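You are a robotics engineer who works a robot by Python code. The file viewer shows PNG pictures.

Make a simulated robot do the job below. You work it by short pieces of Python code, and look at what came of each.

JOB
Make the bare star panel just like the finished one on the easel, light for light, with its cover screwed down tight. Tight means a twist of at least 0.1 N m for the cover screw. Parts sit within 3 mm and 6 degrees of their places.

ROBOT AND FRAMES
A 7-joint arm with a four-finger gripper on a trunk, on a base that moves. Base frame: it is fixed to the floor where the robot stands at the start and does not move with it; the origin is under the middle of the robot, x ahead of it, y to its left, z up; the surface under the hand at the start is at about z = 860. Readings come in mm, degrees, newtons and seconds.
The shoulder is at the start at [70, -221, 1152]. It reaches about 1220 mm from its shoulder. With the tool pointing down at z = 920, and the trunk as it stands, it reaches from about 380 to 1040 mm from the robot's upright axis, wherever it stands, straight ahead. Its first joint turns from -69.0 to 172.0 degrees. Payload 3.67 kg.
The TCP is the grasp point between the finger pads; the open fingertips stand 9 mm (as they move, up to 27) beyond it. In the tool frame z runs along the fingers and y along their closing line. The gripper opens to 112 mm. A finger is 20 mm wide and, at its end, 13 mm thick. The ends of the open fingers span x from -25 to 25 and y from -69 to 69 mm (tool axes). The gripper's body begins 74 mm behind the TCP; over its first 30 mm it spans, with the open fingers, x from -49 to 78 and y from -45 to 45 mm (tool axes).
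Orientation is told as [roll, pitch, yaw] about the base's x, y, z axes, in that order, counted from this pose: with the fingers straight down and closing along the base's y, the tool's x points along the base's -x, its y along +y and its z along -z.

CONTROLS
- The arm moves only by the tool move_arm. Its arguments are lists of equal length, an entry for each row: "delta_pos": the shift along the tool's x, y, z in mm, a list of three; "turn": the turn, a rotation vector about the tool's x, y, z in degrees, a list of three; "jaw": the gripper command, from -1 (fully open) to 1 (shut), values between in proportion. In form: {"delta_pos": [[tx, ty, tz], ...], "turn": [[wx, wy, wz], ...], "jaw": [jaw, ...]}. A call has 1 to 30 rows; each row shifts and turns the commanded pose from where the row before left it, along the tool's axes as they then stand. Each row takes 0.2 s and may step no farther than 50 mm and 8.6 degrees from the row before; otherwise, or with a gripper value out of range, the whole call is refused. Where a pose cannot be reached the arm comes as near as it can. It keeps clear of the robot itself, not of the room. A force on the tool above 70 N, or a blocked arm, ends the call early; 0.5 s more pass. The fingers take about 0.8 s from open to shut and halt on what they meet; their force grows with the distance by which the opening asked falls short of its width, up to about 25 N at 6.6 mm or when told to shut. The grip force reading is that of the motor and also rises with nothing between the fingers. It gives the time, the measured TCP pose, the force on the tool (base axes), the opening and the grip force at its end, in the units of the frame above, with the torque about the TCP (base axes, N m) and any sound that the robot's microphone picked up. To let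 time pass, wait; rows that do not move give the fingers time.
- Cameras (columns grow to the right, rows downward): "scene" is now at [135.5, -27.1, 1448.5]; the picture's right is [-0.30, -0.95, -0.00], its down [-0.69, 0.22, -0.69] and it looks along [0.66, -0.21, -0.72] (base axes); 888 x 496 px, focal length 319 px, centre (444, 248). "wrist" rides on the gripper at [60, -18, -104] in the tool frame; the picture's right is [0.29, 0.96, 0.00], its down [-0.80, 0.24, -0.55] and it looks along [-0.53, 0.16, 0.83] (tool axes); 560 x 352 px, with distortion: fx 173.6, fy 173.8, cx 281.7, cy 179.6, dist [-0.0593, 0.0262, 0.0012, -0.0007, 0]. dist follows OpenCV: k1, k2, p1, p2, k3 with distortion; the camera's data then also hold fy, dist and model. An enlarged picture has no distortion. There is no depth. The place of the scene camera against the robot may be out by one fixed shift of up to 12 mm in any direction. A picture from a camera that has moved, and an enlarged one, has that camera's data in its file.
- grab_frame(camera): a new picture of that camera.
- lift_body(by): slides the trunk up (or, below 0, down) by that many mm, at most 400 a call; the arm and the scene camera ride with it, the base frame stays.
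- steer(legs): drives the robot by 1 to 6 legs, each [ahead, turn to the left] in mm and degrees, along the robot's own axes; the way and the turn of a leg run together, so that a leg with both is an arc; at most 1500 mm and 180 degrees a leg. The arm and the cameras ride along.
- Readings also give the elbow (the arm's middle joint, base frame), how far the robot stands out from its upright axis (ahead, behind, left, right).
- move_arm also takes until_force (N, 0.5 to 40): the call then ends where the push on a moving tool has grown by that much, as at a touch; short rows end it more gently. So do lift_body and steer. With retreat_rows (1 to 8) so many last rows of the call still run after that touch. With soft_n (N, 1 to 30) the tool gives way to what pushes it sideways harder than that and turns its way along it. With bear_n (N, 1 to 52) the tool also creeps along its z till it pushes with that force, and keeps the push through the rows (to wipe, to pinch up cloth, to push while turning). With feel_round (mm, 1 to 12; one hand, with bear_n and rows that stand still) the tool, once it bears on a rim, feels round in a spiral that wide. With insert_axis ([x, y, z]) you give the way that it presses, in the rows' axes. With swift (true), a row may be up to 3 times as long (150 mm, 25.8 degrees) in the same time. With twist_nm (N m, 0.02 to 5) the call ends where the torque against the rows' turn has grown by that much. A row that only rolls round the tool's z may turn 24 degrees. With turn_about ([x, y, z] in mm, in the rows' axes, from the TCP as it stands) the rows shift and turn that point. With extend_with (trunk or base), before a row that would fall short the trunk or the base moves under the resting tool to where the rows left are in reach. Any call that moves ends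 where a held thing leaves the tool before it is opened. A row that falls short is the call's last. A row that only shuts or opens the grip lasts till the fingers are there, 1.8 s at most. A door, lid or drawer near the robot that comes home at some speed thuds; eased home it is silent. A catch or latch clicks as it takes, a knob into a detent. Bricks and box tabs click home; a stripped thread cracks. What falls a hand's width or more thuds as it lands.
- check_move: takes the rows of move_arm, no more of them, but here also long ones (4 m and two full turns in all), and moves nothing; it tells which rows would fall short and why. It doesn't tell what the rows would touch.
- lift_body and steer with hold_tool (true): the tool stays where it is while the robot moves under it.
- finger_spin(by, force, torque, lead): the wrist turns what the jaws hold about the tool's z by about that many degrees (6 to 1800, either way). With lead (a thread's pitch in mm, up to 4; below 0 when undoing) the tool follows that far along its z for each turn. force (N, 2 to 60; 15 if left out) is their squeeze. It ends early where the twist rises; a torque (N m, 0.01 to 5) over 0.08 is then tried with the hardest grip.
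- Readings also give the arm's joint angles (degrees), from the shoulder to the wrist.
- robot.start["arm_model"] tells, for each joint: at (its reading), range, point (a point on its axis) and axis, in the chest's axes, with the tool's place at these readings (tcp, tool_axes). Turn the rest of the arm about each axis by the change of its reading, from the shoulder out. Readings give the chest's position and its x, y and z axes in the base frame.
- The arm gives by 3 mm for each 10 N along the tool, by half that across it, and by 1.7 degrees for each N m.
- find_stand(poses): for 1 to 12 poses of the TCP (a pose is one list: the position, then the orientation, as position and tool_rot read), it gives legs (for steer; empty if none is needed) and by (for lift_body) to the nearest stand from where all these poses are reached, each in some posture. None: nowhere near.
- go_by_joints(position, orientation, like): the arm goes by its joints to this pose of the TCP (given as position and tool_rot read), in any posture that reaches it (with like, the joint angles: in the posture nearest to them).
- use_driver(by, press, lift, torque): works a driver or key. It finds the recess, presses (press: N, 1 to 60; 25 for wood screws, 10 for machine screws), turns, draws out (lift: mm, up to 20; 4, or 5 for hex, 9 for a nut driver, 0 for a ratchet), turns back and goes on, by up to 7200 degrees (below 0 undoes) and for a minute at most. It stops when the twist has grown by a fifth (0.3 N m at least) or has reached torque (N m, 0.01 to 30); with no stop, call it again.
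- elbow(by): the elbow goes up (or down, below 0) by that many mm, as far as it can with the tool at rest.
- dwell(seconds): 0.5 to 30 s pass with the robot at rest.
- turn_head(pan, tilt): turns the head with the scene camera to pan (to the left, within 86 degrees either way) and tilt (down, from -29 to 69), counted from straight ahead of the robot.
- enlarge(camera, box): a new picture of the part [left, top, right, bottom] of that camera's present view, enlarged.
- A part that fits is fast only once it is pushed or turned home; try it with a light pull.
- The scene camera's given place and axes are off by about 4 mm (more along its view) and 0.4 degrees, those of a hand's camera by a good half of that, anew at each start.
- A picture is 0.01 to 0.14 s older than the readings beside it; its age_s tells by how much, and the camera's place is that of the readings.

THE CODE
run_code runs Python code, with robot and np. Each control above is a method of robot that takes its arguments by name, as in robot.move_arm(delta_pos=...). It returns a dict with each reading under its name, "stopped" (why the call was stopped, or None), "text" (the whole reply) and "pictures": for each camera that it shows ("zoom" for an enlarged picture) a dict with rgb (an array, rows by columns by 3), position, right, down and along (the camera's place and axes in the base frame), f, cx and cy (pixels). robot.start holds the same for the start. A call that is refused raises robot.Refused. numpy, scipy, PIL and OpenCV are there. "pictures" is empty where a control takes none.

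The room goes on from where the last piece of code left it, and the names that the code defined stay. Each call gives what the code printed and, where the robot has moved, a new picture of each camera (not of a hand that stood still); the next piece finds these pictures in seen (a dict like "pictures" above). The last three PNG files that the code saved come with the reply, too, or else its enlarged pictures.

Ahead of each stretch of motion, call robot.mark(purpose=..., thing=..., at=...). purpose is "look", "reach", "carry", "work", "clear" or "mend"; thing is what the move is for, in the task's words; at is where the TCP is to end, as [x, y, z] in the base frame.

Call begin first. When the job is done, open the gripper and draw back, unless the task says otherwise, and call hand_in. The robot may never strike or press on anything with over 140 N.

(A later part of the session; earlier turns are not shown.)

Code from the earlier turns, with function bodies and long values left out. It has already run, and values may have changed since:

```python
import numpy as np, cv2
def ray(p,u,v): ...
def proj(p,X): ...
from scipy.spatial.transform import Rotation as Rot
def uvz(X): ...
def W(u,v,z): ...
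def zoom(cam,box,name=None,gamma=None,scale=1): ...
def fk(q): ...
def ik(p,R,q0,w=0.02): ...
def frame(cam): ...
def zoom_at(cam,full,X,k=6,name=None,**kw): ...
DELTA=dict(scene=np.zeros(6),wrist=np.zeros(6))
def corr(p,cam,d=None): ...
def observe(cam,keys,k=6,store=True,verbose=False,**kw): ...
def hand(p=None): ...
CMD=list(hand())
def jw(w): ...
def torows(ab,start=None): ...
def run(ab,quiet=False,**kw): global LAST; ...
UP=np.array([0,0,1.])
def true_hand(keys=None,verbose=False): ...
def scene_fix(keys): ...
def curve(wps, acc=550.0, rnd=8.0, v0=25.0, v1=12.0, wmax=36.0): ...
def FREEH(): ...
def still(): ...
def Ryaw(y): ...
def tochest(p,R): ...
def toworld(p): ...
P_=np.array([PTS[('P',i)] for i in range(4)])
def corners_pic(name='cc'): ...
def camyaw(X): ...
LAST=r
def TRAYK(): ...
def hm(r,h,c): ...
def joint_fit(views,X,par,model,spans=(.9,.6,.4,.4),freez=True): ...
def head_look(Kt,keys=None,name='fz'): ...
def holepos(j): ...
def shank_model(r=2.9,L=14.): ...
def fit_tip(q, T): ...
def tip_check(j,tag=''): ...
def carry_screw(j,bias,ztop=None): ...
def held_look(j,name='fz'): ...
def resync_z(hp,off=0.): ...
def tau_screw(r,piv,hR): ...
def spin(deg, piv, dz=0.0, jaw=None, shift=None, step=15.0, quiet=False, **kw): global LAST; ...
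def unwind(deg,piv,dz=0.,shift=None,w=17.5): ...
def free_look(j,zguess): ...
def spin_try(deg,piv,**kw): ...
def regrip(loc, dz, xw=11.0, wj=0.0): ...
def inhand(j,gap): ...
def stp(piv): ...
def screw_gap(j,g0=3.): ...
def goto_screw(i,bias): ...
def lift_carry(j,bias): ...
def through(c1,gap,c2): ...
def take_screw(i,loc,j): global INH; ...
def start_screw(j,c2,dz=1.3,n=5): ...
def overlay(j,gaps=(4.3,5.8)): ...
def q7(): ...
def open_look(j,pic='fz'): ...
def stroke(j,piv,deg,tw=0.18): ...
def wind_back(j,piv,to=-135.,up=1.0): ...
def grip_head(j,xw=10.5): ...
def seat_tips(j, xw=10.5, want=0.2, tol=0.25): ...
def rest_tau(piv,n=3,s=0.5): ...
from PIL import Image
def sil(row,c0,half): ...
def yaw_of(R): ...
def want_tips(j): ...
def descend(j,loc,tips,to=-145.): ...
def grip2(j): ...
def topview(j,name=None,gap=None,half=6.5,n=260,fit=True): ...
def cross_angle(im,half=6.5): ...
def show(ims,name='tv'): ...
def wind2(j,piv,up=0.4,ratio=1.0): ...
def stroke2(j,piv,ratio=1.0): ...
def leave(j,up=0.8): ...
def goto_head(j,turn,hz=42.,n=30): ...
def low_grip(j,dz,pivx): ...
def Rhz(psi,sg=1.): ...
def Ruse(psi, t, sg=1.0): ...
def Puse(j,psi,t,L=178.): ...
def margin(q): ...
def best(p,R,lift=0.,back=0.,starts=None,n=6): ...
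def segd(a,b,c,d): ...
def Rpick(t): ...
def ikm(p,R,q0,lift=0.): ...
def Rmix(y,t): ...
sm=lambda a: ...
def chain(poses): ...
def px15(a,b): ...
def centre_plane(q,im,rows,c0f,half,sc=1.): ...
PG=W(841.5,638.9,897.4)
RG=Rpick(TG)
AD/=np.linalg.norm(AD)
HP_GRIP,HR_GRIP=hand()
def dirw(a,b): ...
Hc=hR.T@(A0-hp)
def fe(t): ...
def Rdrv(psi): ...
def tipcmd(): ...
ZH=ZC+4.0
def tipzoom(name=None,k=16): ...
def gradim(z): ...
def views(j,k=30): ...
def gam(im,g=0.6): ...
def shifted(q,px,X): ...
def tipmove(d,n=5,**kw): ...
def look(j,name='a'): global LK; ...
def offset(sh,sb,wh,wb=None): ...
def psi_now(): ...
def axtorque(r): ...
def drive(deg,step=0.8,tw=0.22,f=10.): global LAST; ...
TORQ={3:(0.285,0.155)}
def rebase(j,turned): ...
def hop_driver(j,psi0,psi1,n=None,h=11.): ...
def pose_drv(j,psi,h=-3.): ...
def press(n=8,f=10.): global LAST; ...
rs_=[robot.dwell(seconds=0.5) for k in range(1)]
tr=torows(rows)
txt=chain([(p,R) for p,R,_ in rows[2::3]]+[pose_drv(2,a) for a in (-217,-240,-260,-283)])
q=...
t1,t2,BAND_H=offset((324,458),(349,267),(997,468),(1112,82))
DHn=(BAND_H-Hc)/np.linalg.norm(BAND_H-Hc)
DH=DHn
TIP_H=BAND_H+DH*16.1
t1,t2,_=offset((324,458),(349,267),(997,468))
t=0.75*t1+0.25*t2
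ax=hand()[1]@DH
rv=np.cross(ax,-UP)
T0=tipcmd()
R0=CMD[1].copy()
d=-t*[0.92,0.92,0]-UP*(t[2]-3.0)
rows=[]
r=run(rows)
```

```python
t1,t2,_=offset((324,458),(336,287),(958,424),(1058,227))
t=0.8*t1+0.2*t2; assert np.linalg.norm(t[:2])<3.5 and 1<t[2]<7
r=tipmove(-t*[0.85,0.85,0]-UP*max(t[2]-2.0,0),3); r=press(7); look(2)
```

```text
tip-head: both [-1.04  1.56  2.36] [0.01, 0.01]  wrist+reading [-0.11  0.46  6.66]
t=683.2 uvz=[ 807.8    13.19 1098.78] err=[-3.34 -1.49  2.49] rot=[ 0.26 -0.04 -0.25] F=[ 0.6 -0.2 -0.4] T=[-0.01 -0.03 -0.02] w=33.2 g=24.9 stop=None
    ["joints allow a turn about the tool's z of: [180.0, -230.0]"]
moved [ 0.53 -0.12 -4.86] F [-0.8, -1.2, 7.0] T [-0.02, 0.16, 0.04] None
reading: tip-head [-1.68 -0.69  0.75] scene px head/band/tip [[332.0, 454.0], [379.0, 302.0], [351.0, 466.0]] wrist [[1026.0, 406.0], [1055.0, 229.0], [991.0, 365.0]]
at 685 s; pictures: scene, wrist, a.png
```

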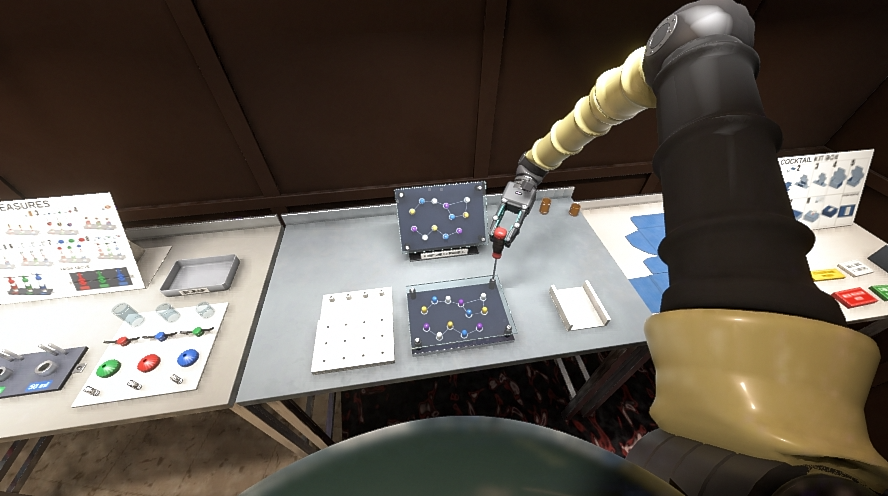

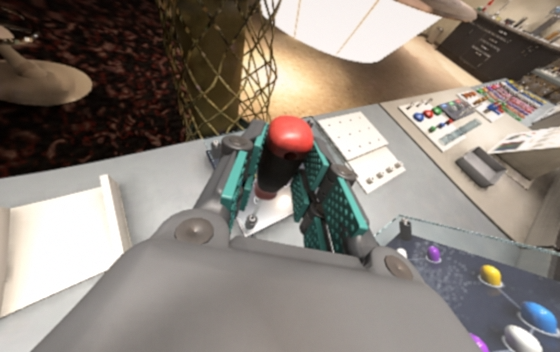

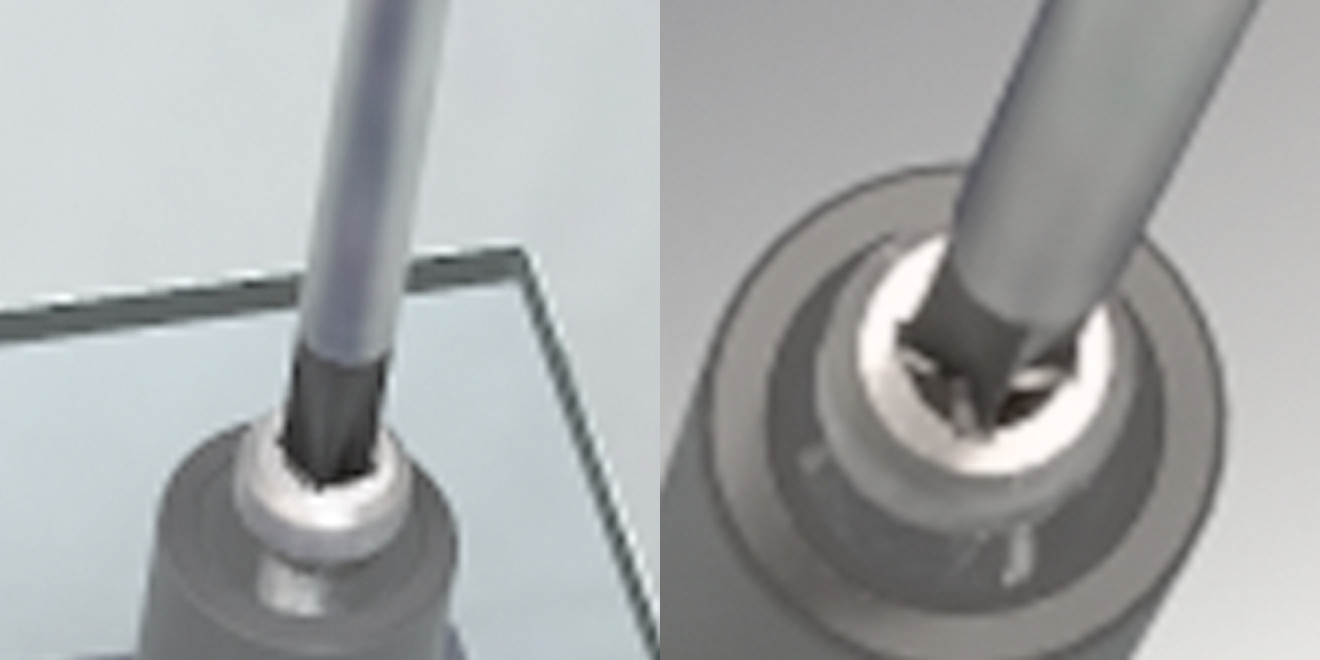

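```python
R_BEFORE=hand()[1]
r=drive(60,step=2.0,tw=0.30); print(r['joint angles']); rA=r
rs_=[robot.dwell(seconds=0.5) for k in range(1)]; print([round(axtorque(x),3) for x in rs_],[x['mean force'] for x in rs_]); look(2)
```

```text
t 691.7 psi 142.5 -> 83.0 tip moved [ 1.99  0.94 -0.28] F [0.8, -1.0, 8.7] T [0.11, -0.3, 0.21] about the axis 0.235 w 33.2 None []
[133.8, 51.0, -1.9, 107.3, 39.2, -47.9, 34.0]
[np.float64(0.168)] [[1.67, -0.36, 8.69]]
reading: tip-head [0.26 0.2  0.41] scene px head/band/tip [[332.0, 452.0], [360.0, 284.0], [329.0, 445.0]] wrist [[981.0, 373.0], [1055.0, 229.0], [991.0, 365.0]]
at 692 s; pictures: scene, wrist, a.png
```

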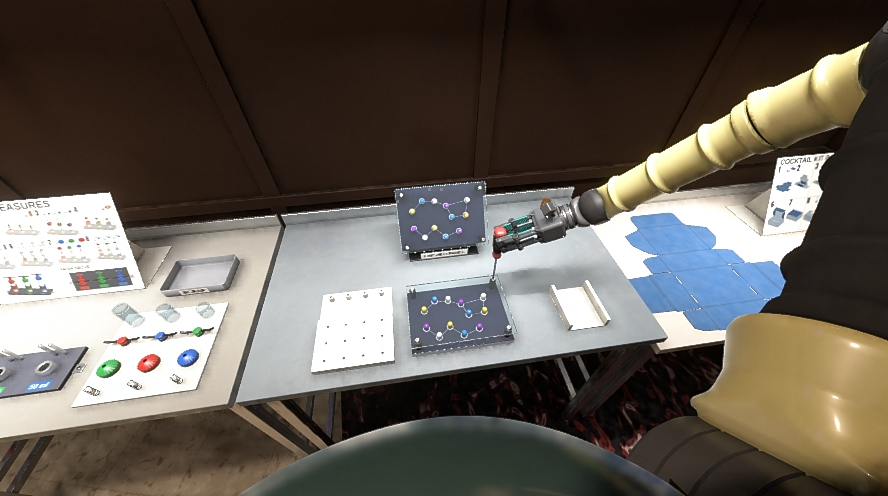

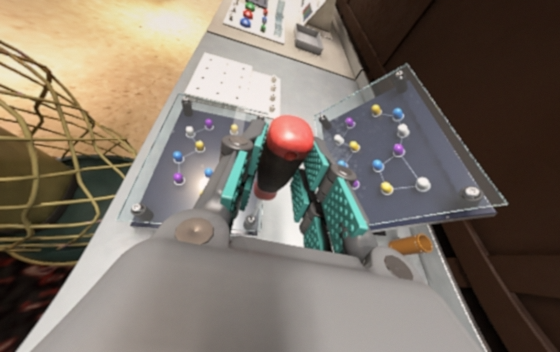

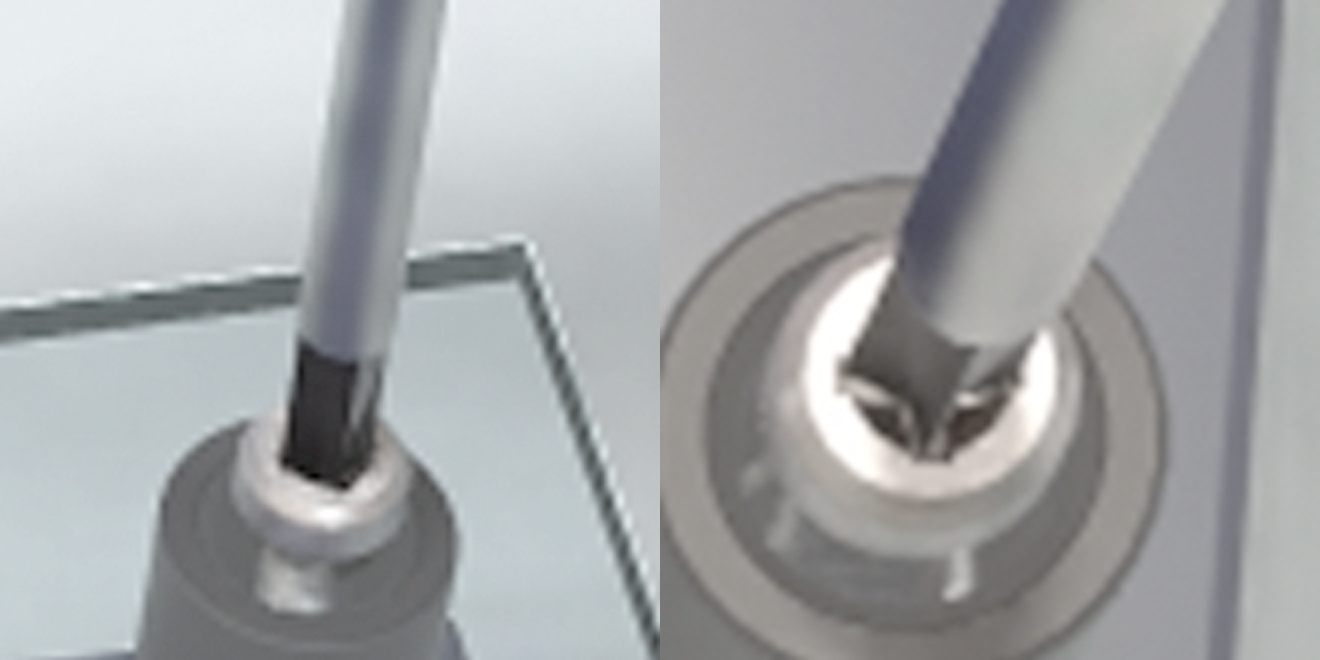

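```python
TORQ[2]=(0.235,0.168)
rebase(2,60.)
psi0=-277.5; psi1=-82.; T0=tipcmd(); R0=CMD[1].copy(); rvb=Rot.from_matrix(R0@Rdrv(psi0).T).as_rotvec(); print(np.degrees(rvb).round(2))
n=30; rows=[]; u0=uvz(T0); w=np.r_[0,0,0,0.15,0.4,0.7,0.9,np.ones(21),0.8,0.45]; cw=np.cumsum(w)/w.sum()
for k in range(1,n+1):
    b=cw[k-1]; c=sm(b*0.9)/sm(0.9)
    T=W(u0[0]+(725-u0[0])*b-62*np.sin(np.pi*b),u0[1]+(400-u0[1])*(0.6*b+0.4*c),u0[2]+(965-u0[2])*sm(k/9.))
    R=Rot.from_rotvec(rvb*(1-b)).as_matrix()@Rdrv(psi0+(psi1-psi0)*b); rows.append((T-R@TIP_H,R,1.0))
tr=torows(rows); print(np.linalg.norm(tr['turn'],axis=1).max(),np.linalg.norm(tr['delta_pos'],axis=1).max())
for p,R,_ in rows[:5]+rows[5::4]: print('tip',uvz(p+R@TIP_H).round(0),'wrist',uvz(p-R[:,2]*166).round(0))
txt=robot.check_move(**tr)['text']; print(txt)
print(chain([(p,R) for p,R,_ in rows[2::3]]+[(W(830,560,1050),Rot.from_rotvec(0.5*Rot.from_matrix(RG@rows[-1][1].T).as_rotvec()).as_matrix()@rows[-1][1]),(PG+UP*40,RG),(PG,Rpick(22))]))
ROWS=rows
```

```text
tip bias was [-2.14  0.13 -0.  ]
[-0.19  0.23  0.1 ]
8.00805424455582 20.587603695758176
tip [792.  26. 914.] wrist [ 772. -140. 1165.]
tip [792.  26. 919.] wrist [ 772. -140. 1169.]
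tip [792.  26. 926.] wrist [ 772. -140. 1176.]
tip [791.  28. 934.] wrist [ 773. -139. 1185.]
tip [787.  31. 943.] wrist [ 779. -136. 1193.]
tip [779.  39. 951.] wrist [ 788. -129. 1202.]
tip [740.  88. 965.] wrist [ 835.  -51. 1215.]
tip [710. 151. 965.] wrist [ 865.   83. 1215.]
tip [695. 221. 965.] wrist [ 862.  244. 1214.]
tip [695. 291. 965.] wrist [ 825.  400. 1214.]
tip [709. 355. 965.] wrist [ 761.  516. 1215.]
tip [725. 400. 965.] wrist [ 701.  567. 1215.]
every row is in reach
every row is in reach
at 692 s; pictures: scene, wrist
```

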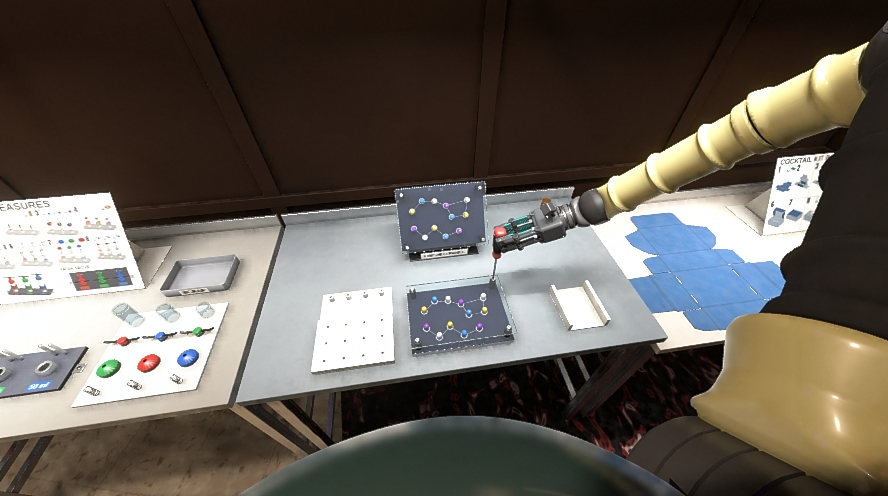

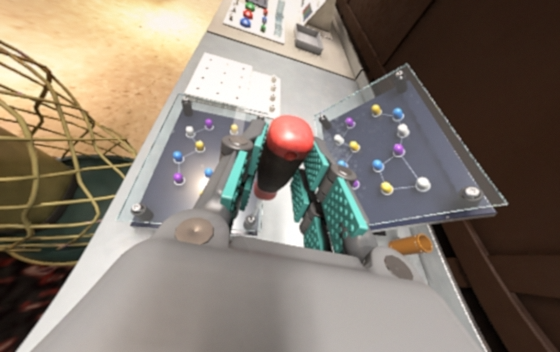

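```python
robot.mark(purpose='carry',thing='screwdriver',at=[float(x) for x in PG])
zoom('scene',[372,176,512,262],'easel',gamma=0.85); zoom('scene',[385,270,535,360],'panel',gamma=0.75)
r=run(ROWS); print(r['joint angles'])
zt_=tipzoom('t2',16)
hp,hR=hand(); qw_=corr(zt_,'wrist'); print('band px',(proj(qw_,hp+hR@BAND_H)+0.5)*1.5-0.5)
```

```text
t=699.3 uvz=[ 718.59  418.86 1144.52] err=[-3.49 -1.03  3.2 ] rot=[ 0.41 -0.02  0.34] F=[ 0.7 -0.2 -1.2] T=[ 0.06  0.   -0.01] w=33.2 g=24.7 stop=None
    ["joints allow a turn about the tool's z of: [30.0, -160.0]"]
[119.9, -18.6, 37.7, 89.5, -59.5, -100.1, -14.0]
band px [434.987 234.887]
at 699 s; pictures: scene, wrist, easel.png, panel.png, t2.png
```

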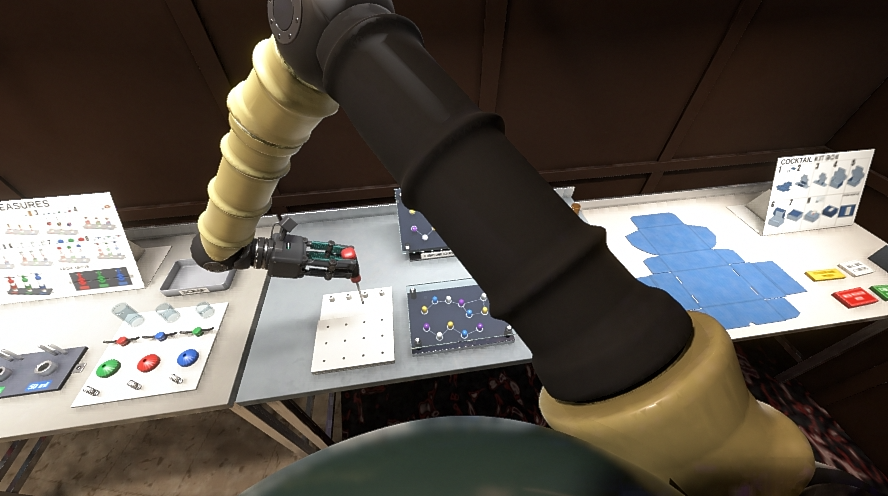

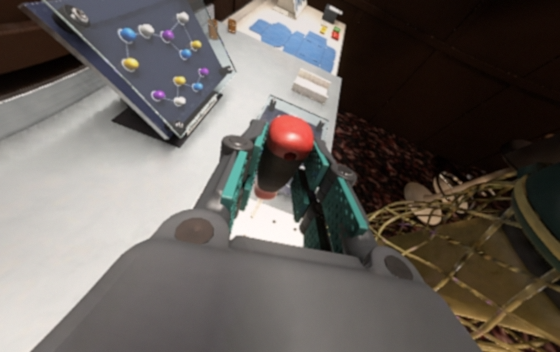

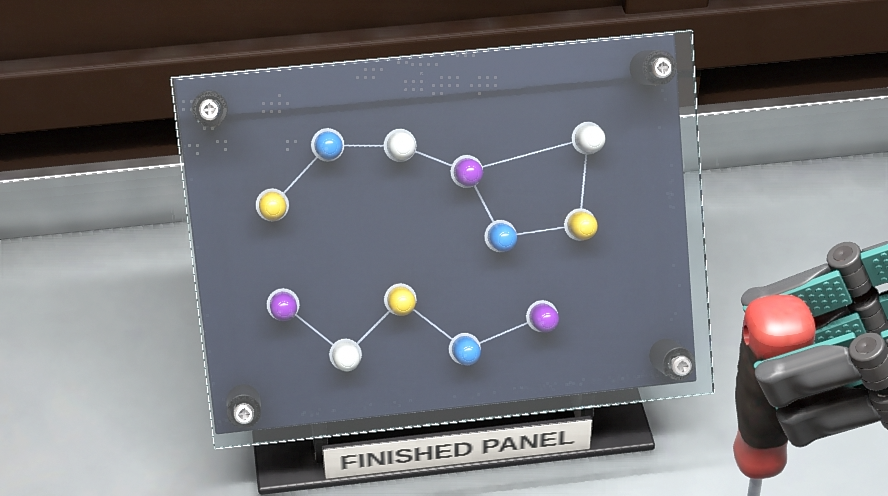

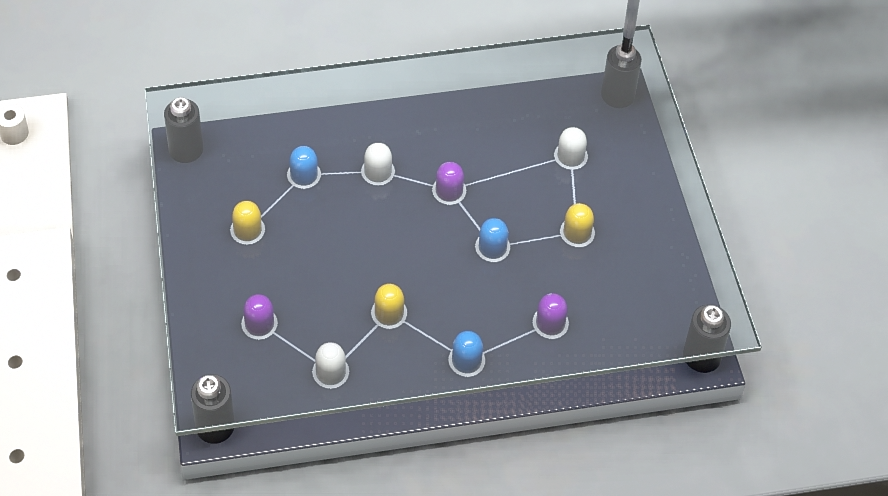

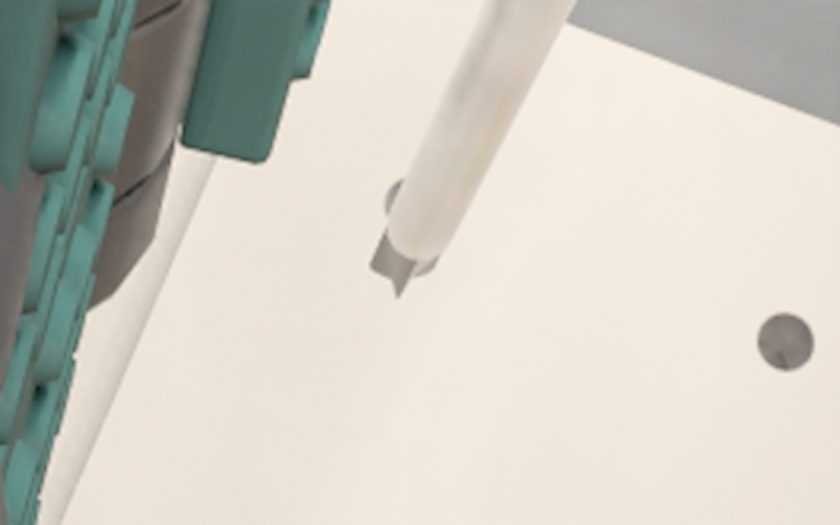

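```python
o,d=ray(qw_,*px15(418,231)); Bw=hp+hR@BAND_H; Bw=o+d*((Bw-o)@d); BAND_H=hR.T@(Bw-hp); DH=(BAND_H-Hc)/np.linalg.norm(BAND_H-Hc); TIP_H=BAND_H+DH*16.1; print(DH.round(4),np.degrees(np.arcsin(DH[2])))
TIP0=W(682.0,621.5,864.8)+AD*16.1
w_=np.array([0,0,1.]); w_=w_-DH*(w_@DH); w_/=np.linalg.norm(w_); dn=-UP-AD*(-UP@AD); dn/=np.linalg.norm(dn)
RF=np.column_stack([AD,dn,np.cross(AD,dn)])@np.column_stack([DH,w_,np.cross(DH,w_)]).T; PF=TIP0-RF@TIP_H
print('final vs pick',uvz(PF-HP_GRIP).round(2),np.degrees(Rot.from_matrix(HR_GRIP.T@RF).as_rotvec()).round(2),'lowest finger corner',round(min((PF+RF@np.array([25,y,28.5]))[2] for y in(-25,25))-860,2),round(min((HP_GRIP+HR_GRIP@np.array([25,y,28.5]))[2] for y in(-25,25))-860,2))
bias=hp-CMD[0]; print(uvz(bias))
R0=CMD[1].copy(); rv=Rot.from_matrix(R0.T@RF).as_rotvec(); print(np.degrees(np.linalg.norm(rv)))
T0=tipcmd(); T1=TIP0+UP*16-bias; n=26; rows=[]
for k in range(1,n+1):
    t=k/n; a=sm(t/0.86*0.92+0.08)-sm(0.08)*(1-min(1,t/0.86)); b=sm(t/0.8)
    T=T0+(T1-T0)*b; T[2]=T0[2]+(T1[2]-T0[2])*sm((t-0.42)/0.58)
    R=R0@Rot.from_rotvec(rv*a).as_matrix(); rows.append((T-R@TIP_H,R,1.0))
tr=torows(rows); print(np.linalg.norm(tr['turn'],axis=1).max(),np.linalg.norm(tr['delta_pos'],axis=1).max())
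for p,R,_ in rows[::3]+rows[-1:]: print('tcp',uvz(p).round(0),'tip',uvz(p+R@TIP_H).round(0),'wrist',uvz(p-R[:,2]*166).round(0),'cam',uvz(p+R@np.array([100,-18,-104])).round(0))
txt=robot.check_move(**tr)['text']; print(txt); ROWS=rows
```

```text
[-0.897 -0.02   0.442] 26.25529848043951
final vs pick [-1.49  0.73  0.42] [-0.51 -2.11 -1.29] lowest finger corner 0.93 0.99
[-3.491 -1.033  3.197]
117.16580652848349
7.318144511959231 26.58766105311956
tcp [ 726.  417. 1142.] tip [726. 402. 965.] wrist [ 704.  562. 1219.] cam [ 741.  466. 1278.]
tcp [ 746.  419. 1141.] tip [721. 422. 965.] wrist [ 717.  551. 1237.] cam [ 775.  455. 1278.]
tcp [ 774.  437. 1130.] tip [712. 458. 965.] wrist [ 744.  546. 1252.] cam [ 825.  460. 1264.]
tcp [ 805.  474. 1105.] tip [700. 504. 965.] wrist [ 785.  553. 1250.] cam [ 882.  488. 1227.]
tcp [ 828.  527. 1066.] tip [688. 551. 960.] wrist [ 831.  575. 1225.] cam [ 930.  540. 1169.]
tcp [ 840.  583. 1012.] tip [677. 591. 942.] wrist [ 869.  608. 1174.] cam [ 958.  604. 1095.]
tcp [842. 626. 961.] tip [671. 616. 916.] wrist [ 893.  638. 1118.] cam [ 968.  656. 1027.]
tcp [843. 640. 925.] tip [670. 621. 892.] wrist [ 904.  648. 1079.] cam [971. 676. 985.]
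tcp [843. 641. 911.] tip [670. 621. 878.] wrist [ 904.  648. 1065.] cam [971. 676. 970.]
tcp [843. 641. 910.] tip [670. 621. 876.] wrist [ 904.  648. 1064.] cam [971. 676. 969.]
every row is in reach
at 699 s; pictures: scene, wrist
```

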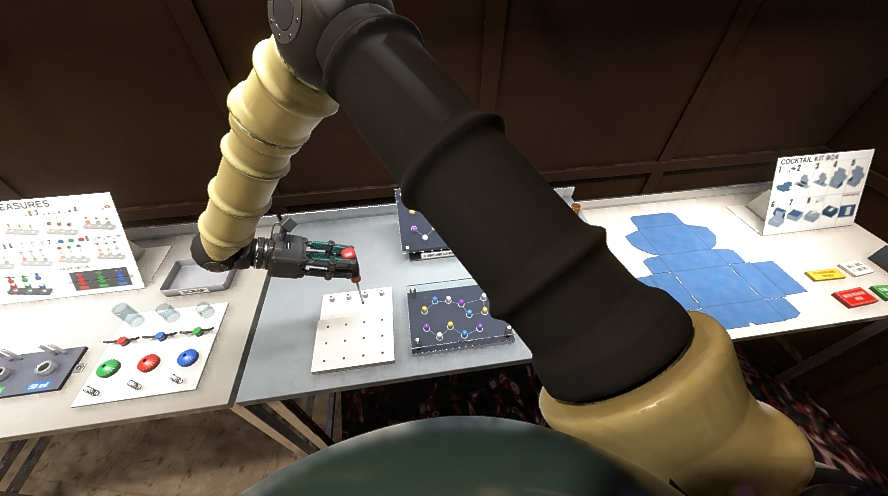

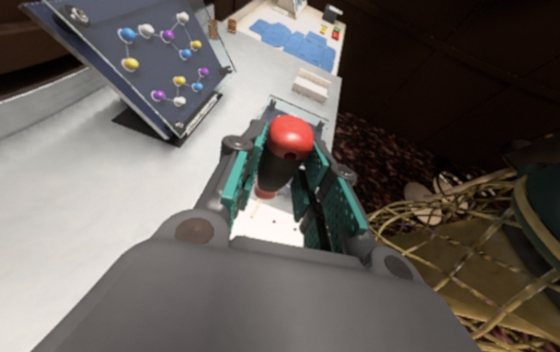

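```python
r=run(ROWS); print(r['joint angles'])
hp,hR,ew=true_hand(FREEH()+TRAYK(),verbose=True); print('pnp',uvz(hp-PF).round(2),'reading',uvz(hand()[0]-PF).round(2),'tip',uvz(hp+hR@TIP_H-TIP0).round(2),np.degrees(Rot.from_matrix(RF.T@hR).as_rotvec()).round(2))
es=scene_fix(FREEH()+TRAYK()); fs=corr(frame('scene'),'scene',DELTA['scene']+es); zh=zoom_at('scene',fs,W(760,630,880),5,'sh',gamma=0.7)
```

```text
t=704.8 uvz=[841.05 642.14 915.85] err=[-1.77  1.6   6.13] rot=[ 0.13 -0.18  0.26] F=[0.4 0.1 0.2] T=[0.   0.   0.03] w=33.2 g=24.8 stop=None
    ["joints allow a turn about the tool's z of: [310.0, -40.0]"]
[78.7, -14.6, 67.2, 33.4, -62.5, -84.4, -134.9]
pnp n 3 rms 0.02 shift [ 0.317 -1.644  0.084]
pnp [ 2.04  0.99 19.02] reading [ 1.72  2.63 18.93] tip [ 2.21  0.55 18.43] [ 0.15  0.2  -0.27]
at 705 s; pictures: scene, wrist, sh.png
```

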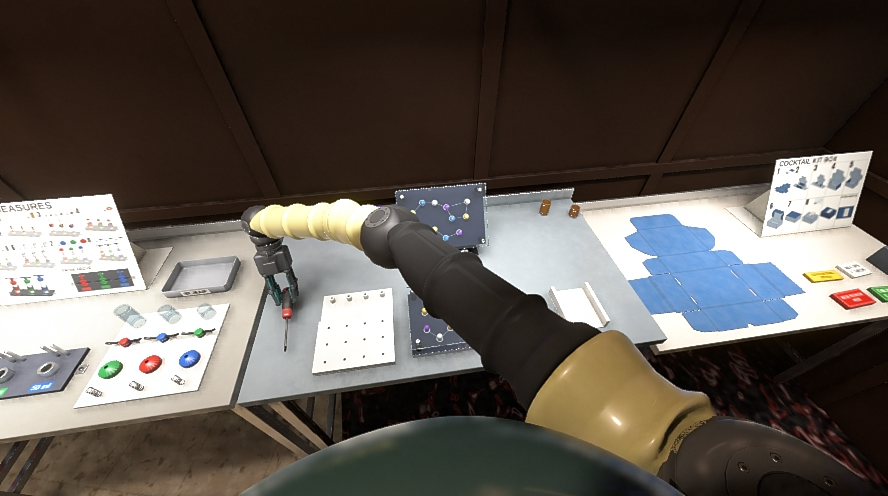

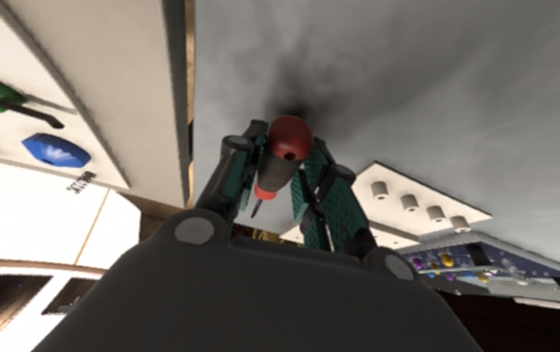

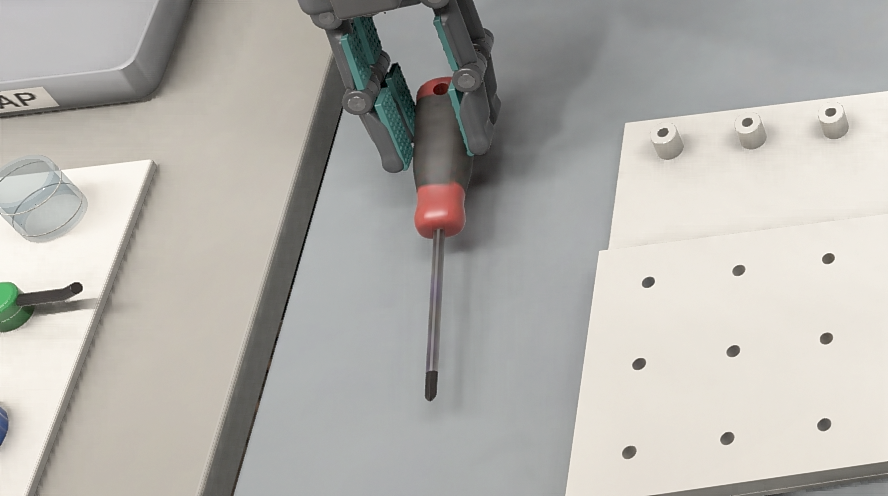

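```python
s=CMD[0].copy(); d=W(-1.8,-1.5,-19.0)
r=run([(s+d*a,CMD[1],1.0) for a in (0.15,0.42,0.67,0.84,0.94,1.0,1.0)])
print('reading',uvz(hand()[0]-PF).round(2))
es=scene_fix(FREEH()+TRAYK()); fs=corr(frame('scene'),'scene',DELTA['scene']+es); zh=zoom_at('scene',fs,W(670,616,866),22,'st',gamma=0.6); print(proj(corr(zh,'scene',DELTA['scene']+es),np.array([TIP0,TIP0-AD*16.1])))
```

```text
t=706.5 uvz=[837.63 641.31 898.39] err=[-3.39  2.27  7.67] rot=[ 0.16 -0.09  0.28] F=[-0.   0.3  0.5] T=[-0.03  0.02 -0.03] w=33.2 g=24.6 stop=None
    ["joints allow a turn about the tool's z of: [310.0, -30.0]"]
reading [-1.7   1.8   1.47]
[[422.392 279.22 ]
 [426.798 189.272]]
at 706 s; pictures: scene, wrist, st.png
```

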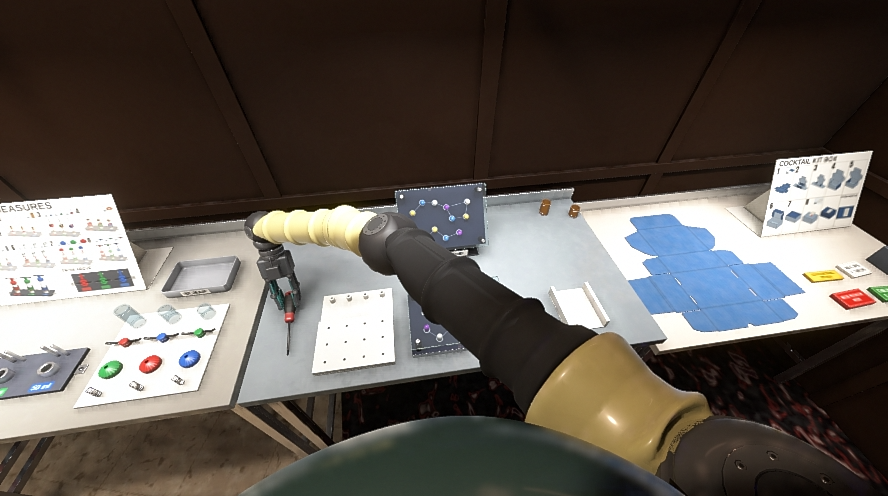

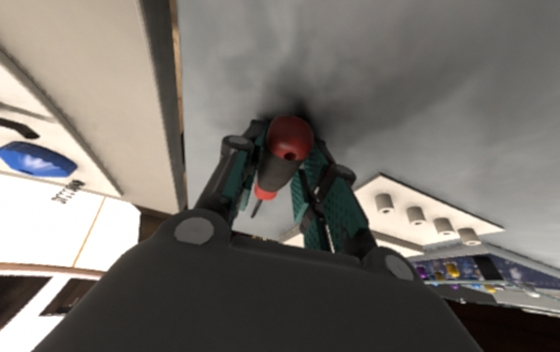

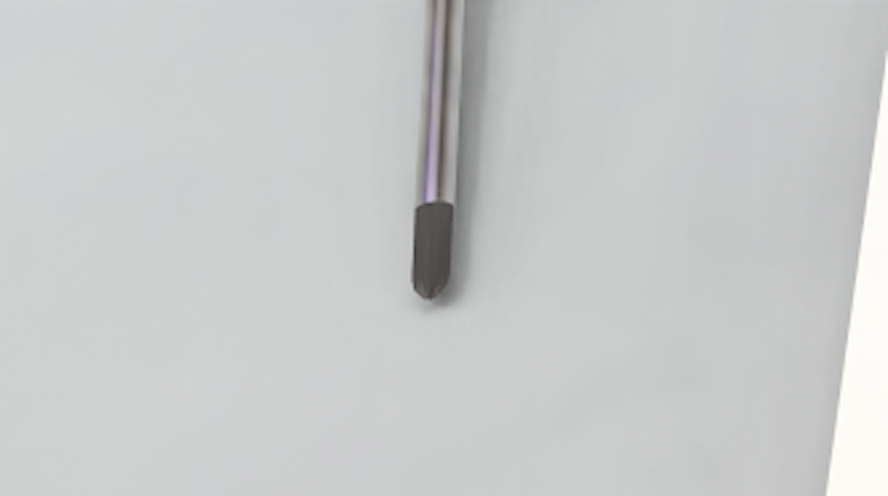

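```python
robot.mark(purpose='clear',thing='screwdriver',at=[float(x) for x in PG+UP*150])
p=CMD[0]-UP*0.7
r=run([(p,CMD[1],1.0),(p,CMD[1],jw(44))])
fw=corr(frame('wrist'),'wrist'); za=zoom_at('wrist',fw,W(830,636,876),2.5,'dw',gamma=0.7,scale=1.5)
```

```text
t=707.2 uvz=[836.92 639.23 896.39] err=[-4.1   0.19  6.37] rot=[ 0.06 -0.24  0.13] F=[-0.7 -0.1  0.5] T=[ 0.01 -0.02 -0.03] w=44.2 g=0.0 stop=None
    ["joints allow a turn about the tool's z of: [310.0, -30.0]"]
at 707 s; pictures: scene, wrist, dw.png
```

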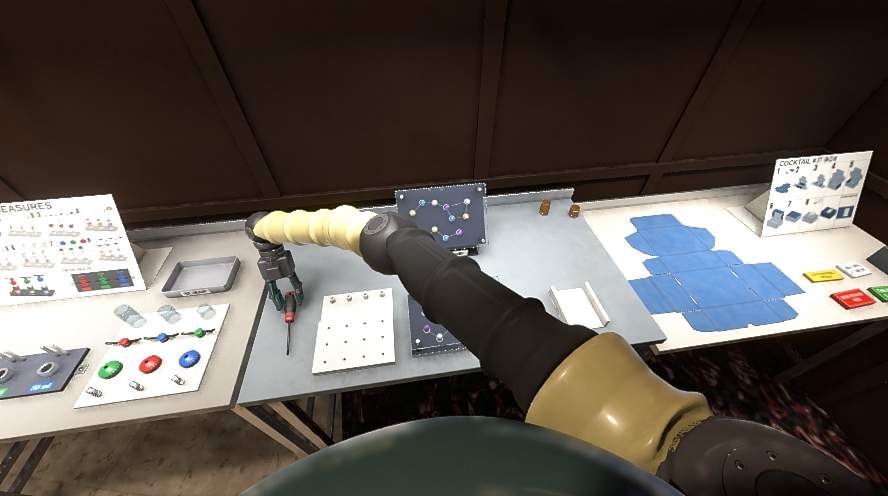

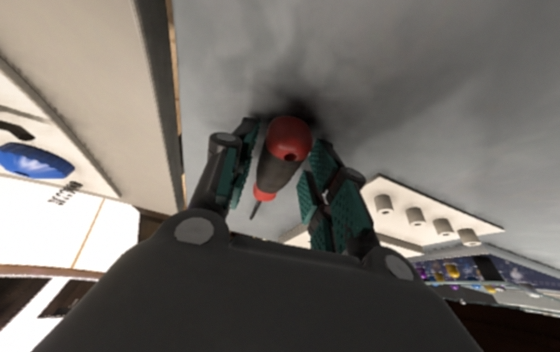

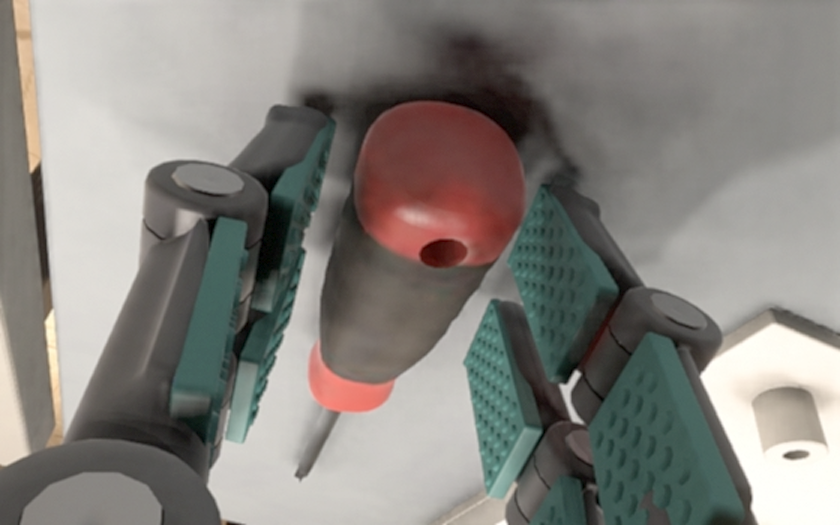

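```python
s=CMD[0].copy(); end=W(720,560,1085)
robot.mark(purpose='clear',thing='screwdriver',at=[float(x) for x in end])
rows=curve([(s+UP*50,CMD[1],jw(62),110.),(end,Ryaw(186),-1.0,190.)],rnd=20.)
txt=robot.check_move(**torows(rows))['text']; print(txt); assert txt.startswith('every')
r=run(rows)
still()
es=scene_fix(FREEH()+TRAYK()); fs=corr(frame('scene'),'scene',DELTA['scene']+es)
zoom('scene',[385,270,535,360],'panel',gamma=0.75)
zd=zoom('scene',[216,281,364,363.7],'sd1',gamma=0.8); print('tip was at px',proj(corr(zd,'scene',DELTA['scene']+es),TIP0).round(0))
```

```text
every row is in reach
t=712.2 uvz=[ 715.81  557.33 1089.79] err=[-4.19 -2.67  4.79] rot=[ 0.56 -0.17  0.19] F=[0.4 1.  0.7] T=[ 0.01  0.01 -0.02] w=110.8 g=0.0 stop=None
    ["joints allow a turn about the tool's z of: [360.0, -60.0]"]
panel [-1.24 -1.78] tray [-0.21  0.04]
tip was at px [422. 436.]
at 712 s; pictures: scene, wrist, panel.png, sd1.png
```

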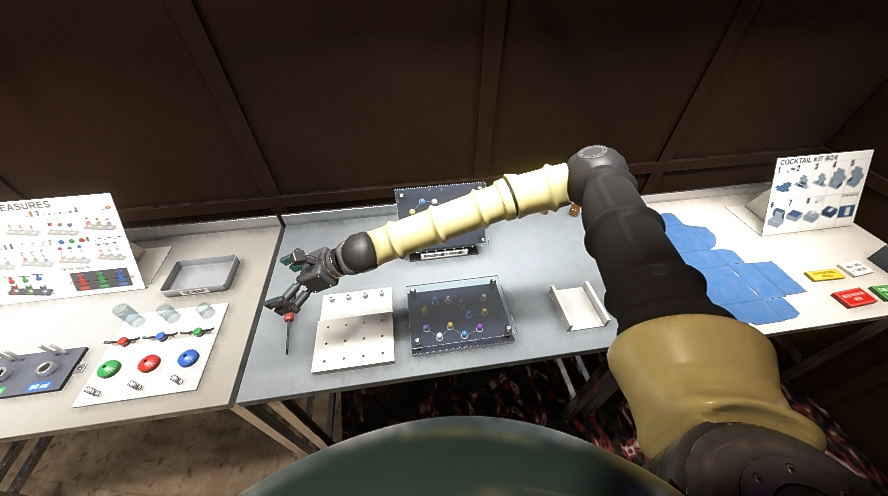

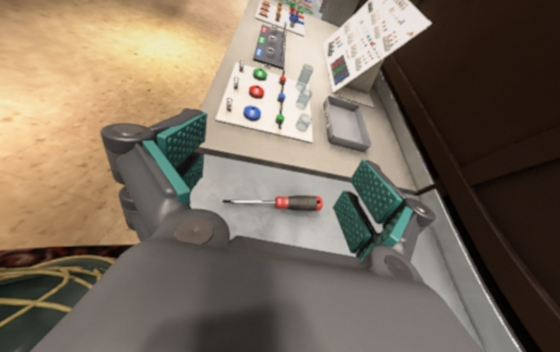

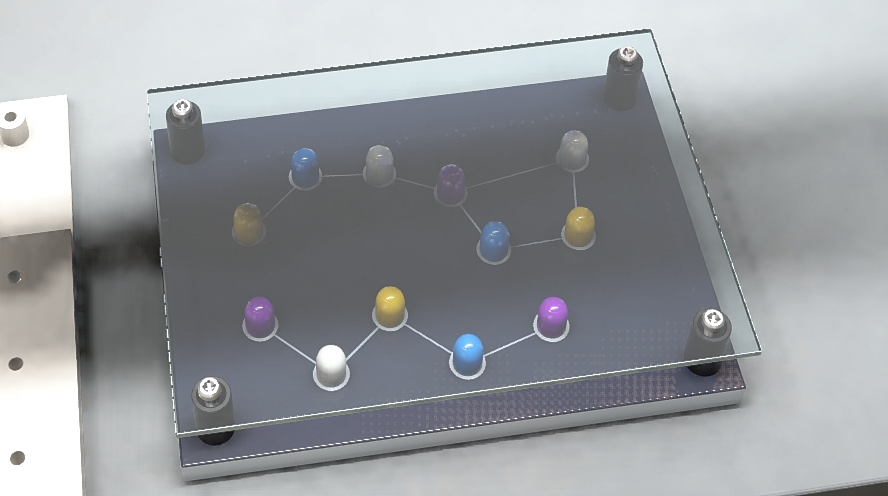

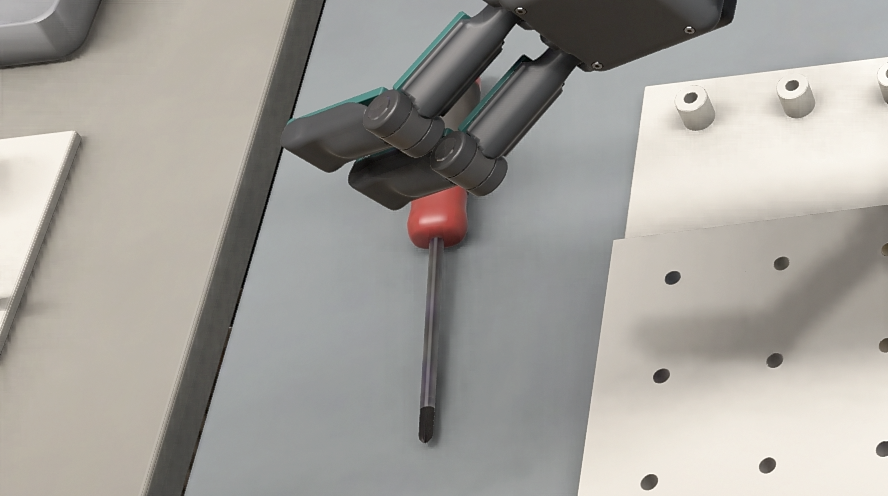

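```python
v,dev=observe('scene',FREEH()+TRAYK(),store=False)
for k,d in dev.items(): print(k,uvz(d)[:2].round(1),end='; ')
print()
es=scene_fix(TRAYK()); fs=corr(frame('scene'),'scene',DELTA['scene']+es); ims=[]
for j in range(4):
    X=np.r_[P_[j][:2],ZH]; q=corr(zoom_at('scene',fs,X-UP*8,16),'scene',DELTA['scene']+es); c=proj(q,X); im=gam(q['rgb'],0.7).copy()
    cv2.circle(im,(int(round(c[0])),int(round(c[1]))),1,(255,0,0),-1); x0,y0=int(c[0])-80,int(c[1])-70
    ims.append(cv2.resize(im[y0:y0+240,x0:x0+160],None,fx=2,fy=2,interpolation=cv2.INTER_CUBIC))
Image.fromarray(np.hstack(ims)).save('final.png'); print(TORQ, LAST['wrist_force'], uvz(hand()[0]))
```

```text
('G', 10) [-1.3 -1.7]; ('G', 8) [-1.1 -1.7]; ('G', 11) [-1.5 -1.7]; ('G', 9) [-1.2 -1.8]; ('G', 7) [-0.9 -1.8]; ('G', 6) [-1.4 -1.9]; ('G', 5) [-1.5 -1.9]; ('G', 1) [-1.  -2.1]; ('T', 0) [-0.2 -0. ]; ('T', 1) [-0.2  0. ]; ('T', 2) [-0.2  0. ]; ('T', 3) [-0.4  0.3]; ('T', 4) [-0.3 -0. ]; ('T', 5) [-0.2  0.1]; ('T', 6) [-0.2  0.1]; ('T', 7) [-0.2  0. ]; ('T', 8) [-0.1  0. ]; ('T', 9) [-0.1  0.1]; ('T', 10) [-0.1  0.1]; ('T', 11) [-0.1  0.1]; 
{3: (0.285, 0.155), 0: (0.269, 0.181), 1: (0.279, 0.213), 2: (0.235, 0.168)} [0.7, 0.8, 0.7] [ 715.807  557.335 1089.794]
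at 712 s; pictures: final.png
```

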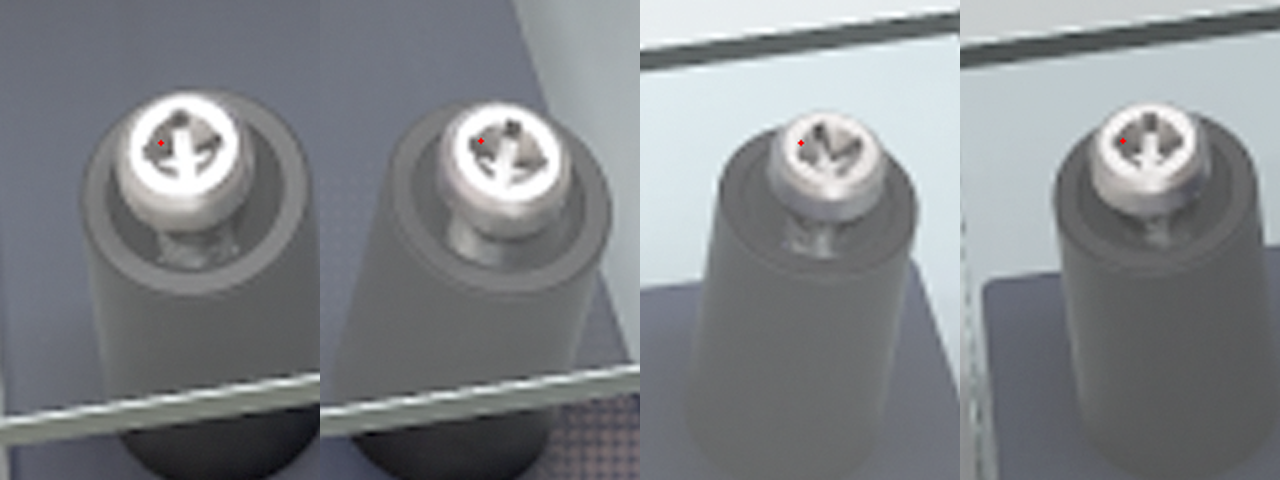

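Request:
hand_in()

```text
Handed in.
```

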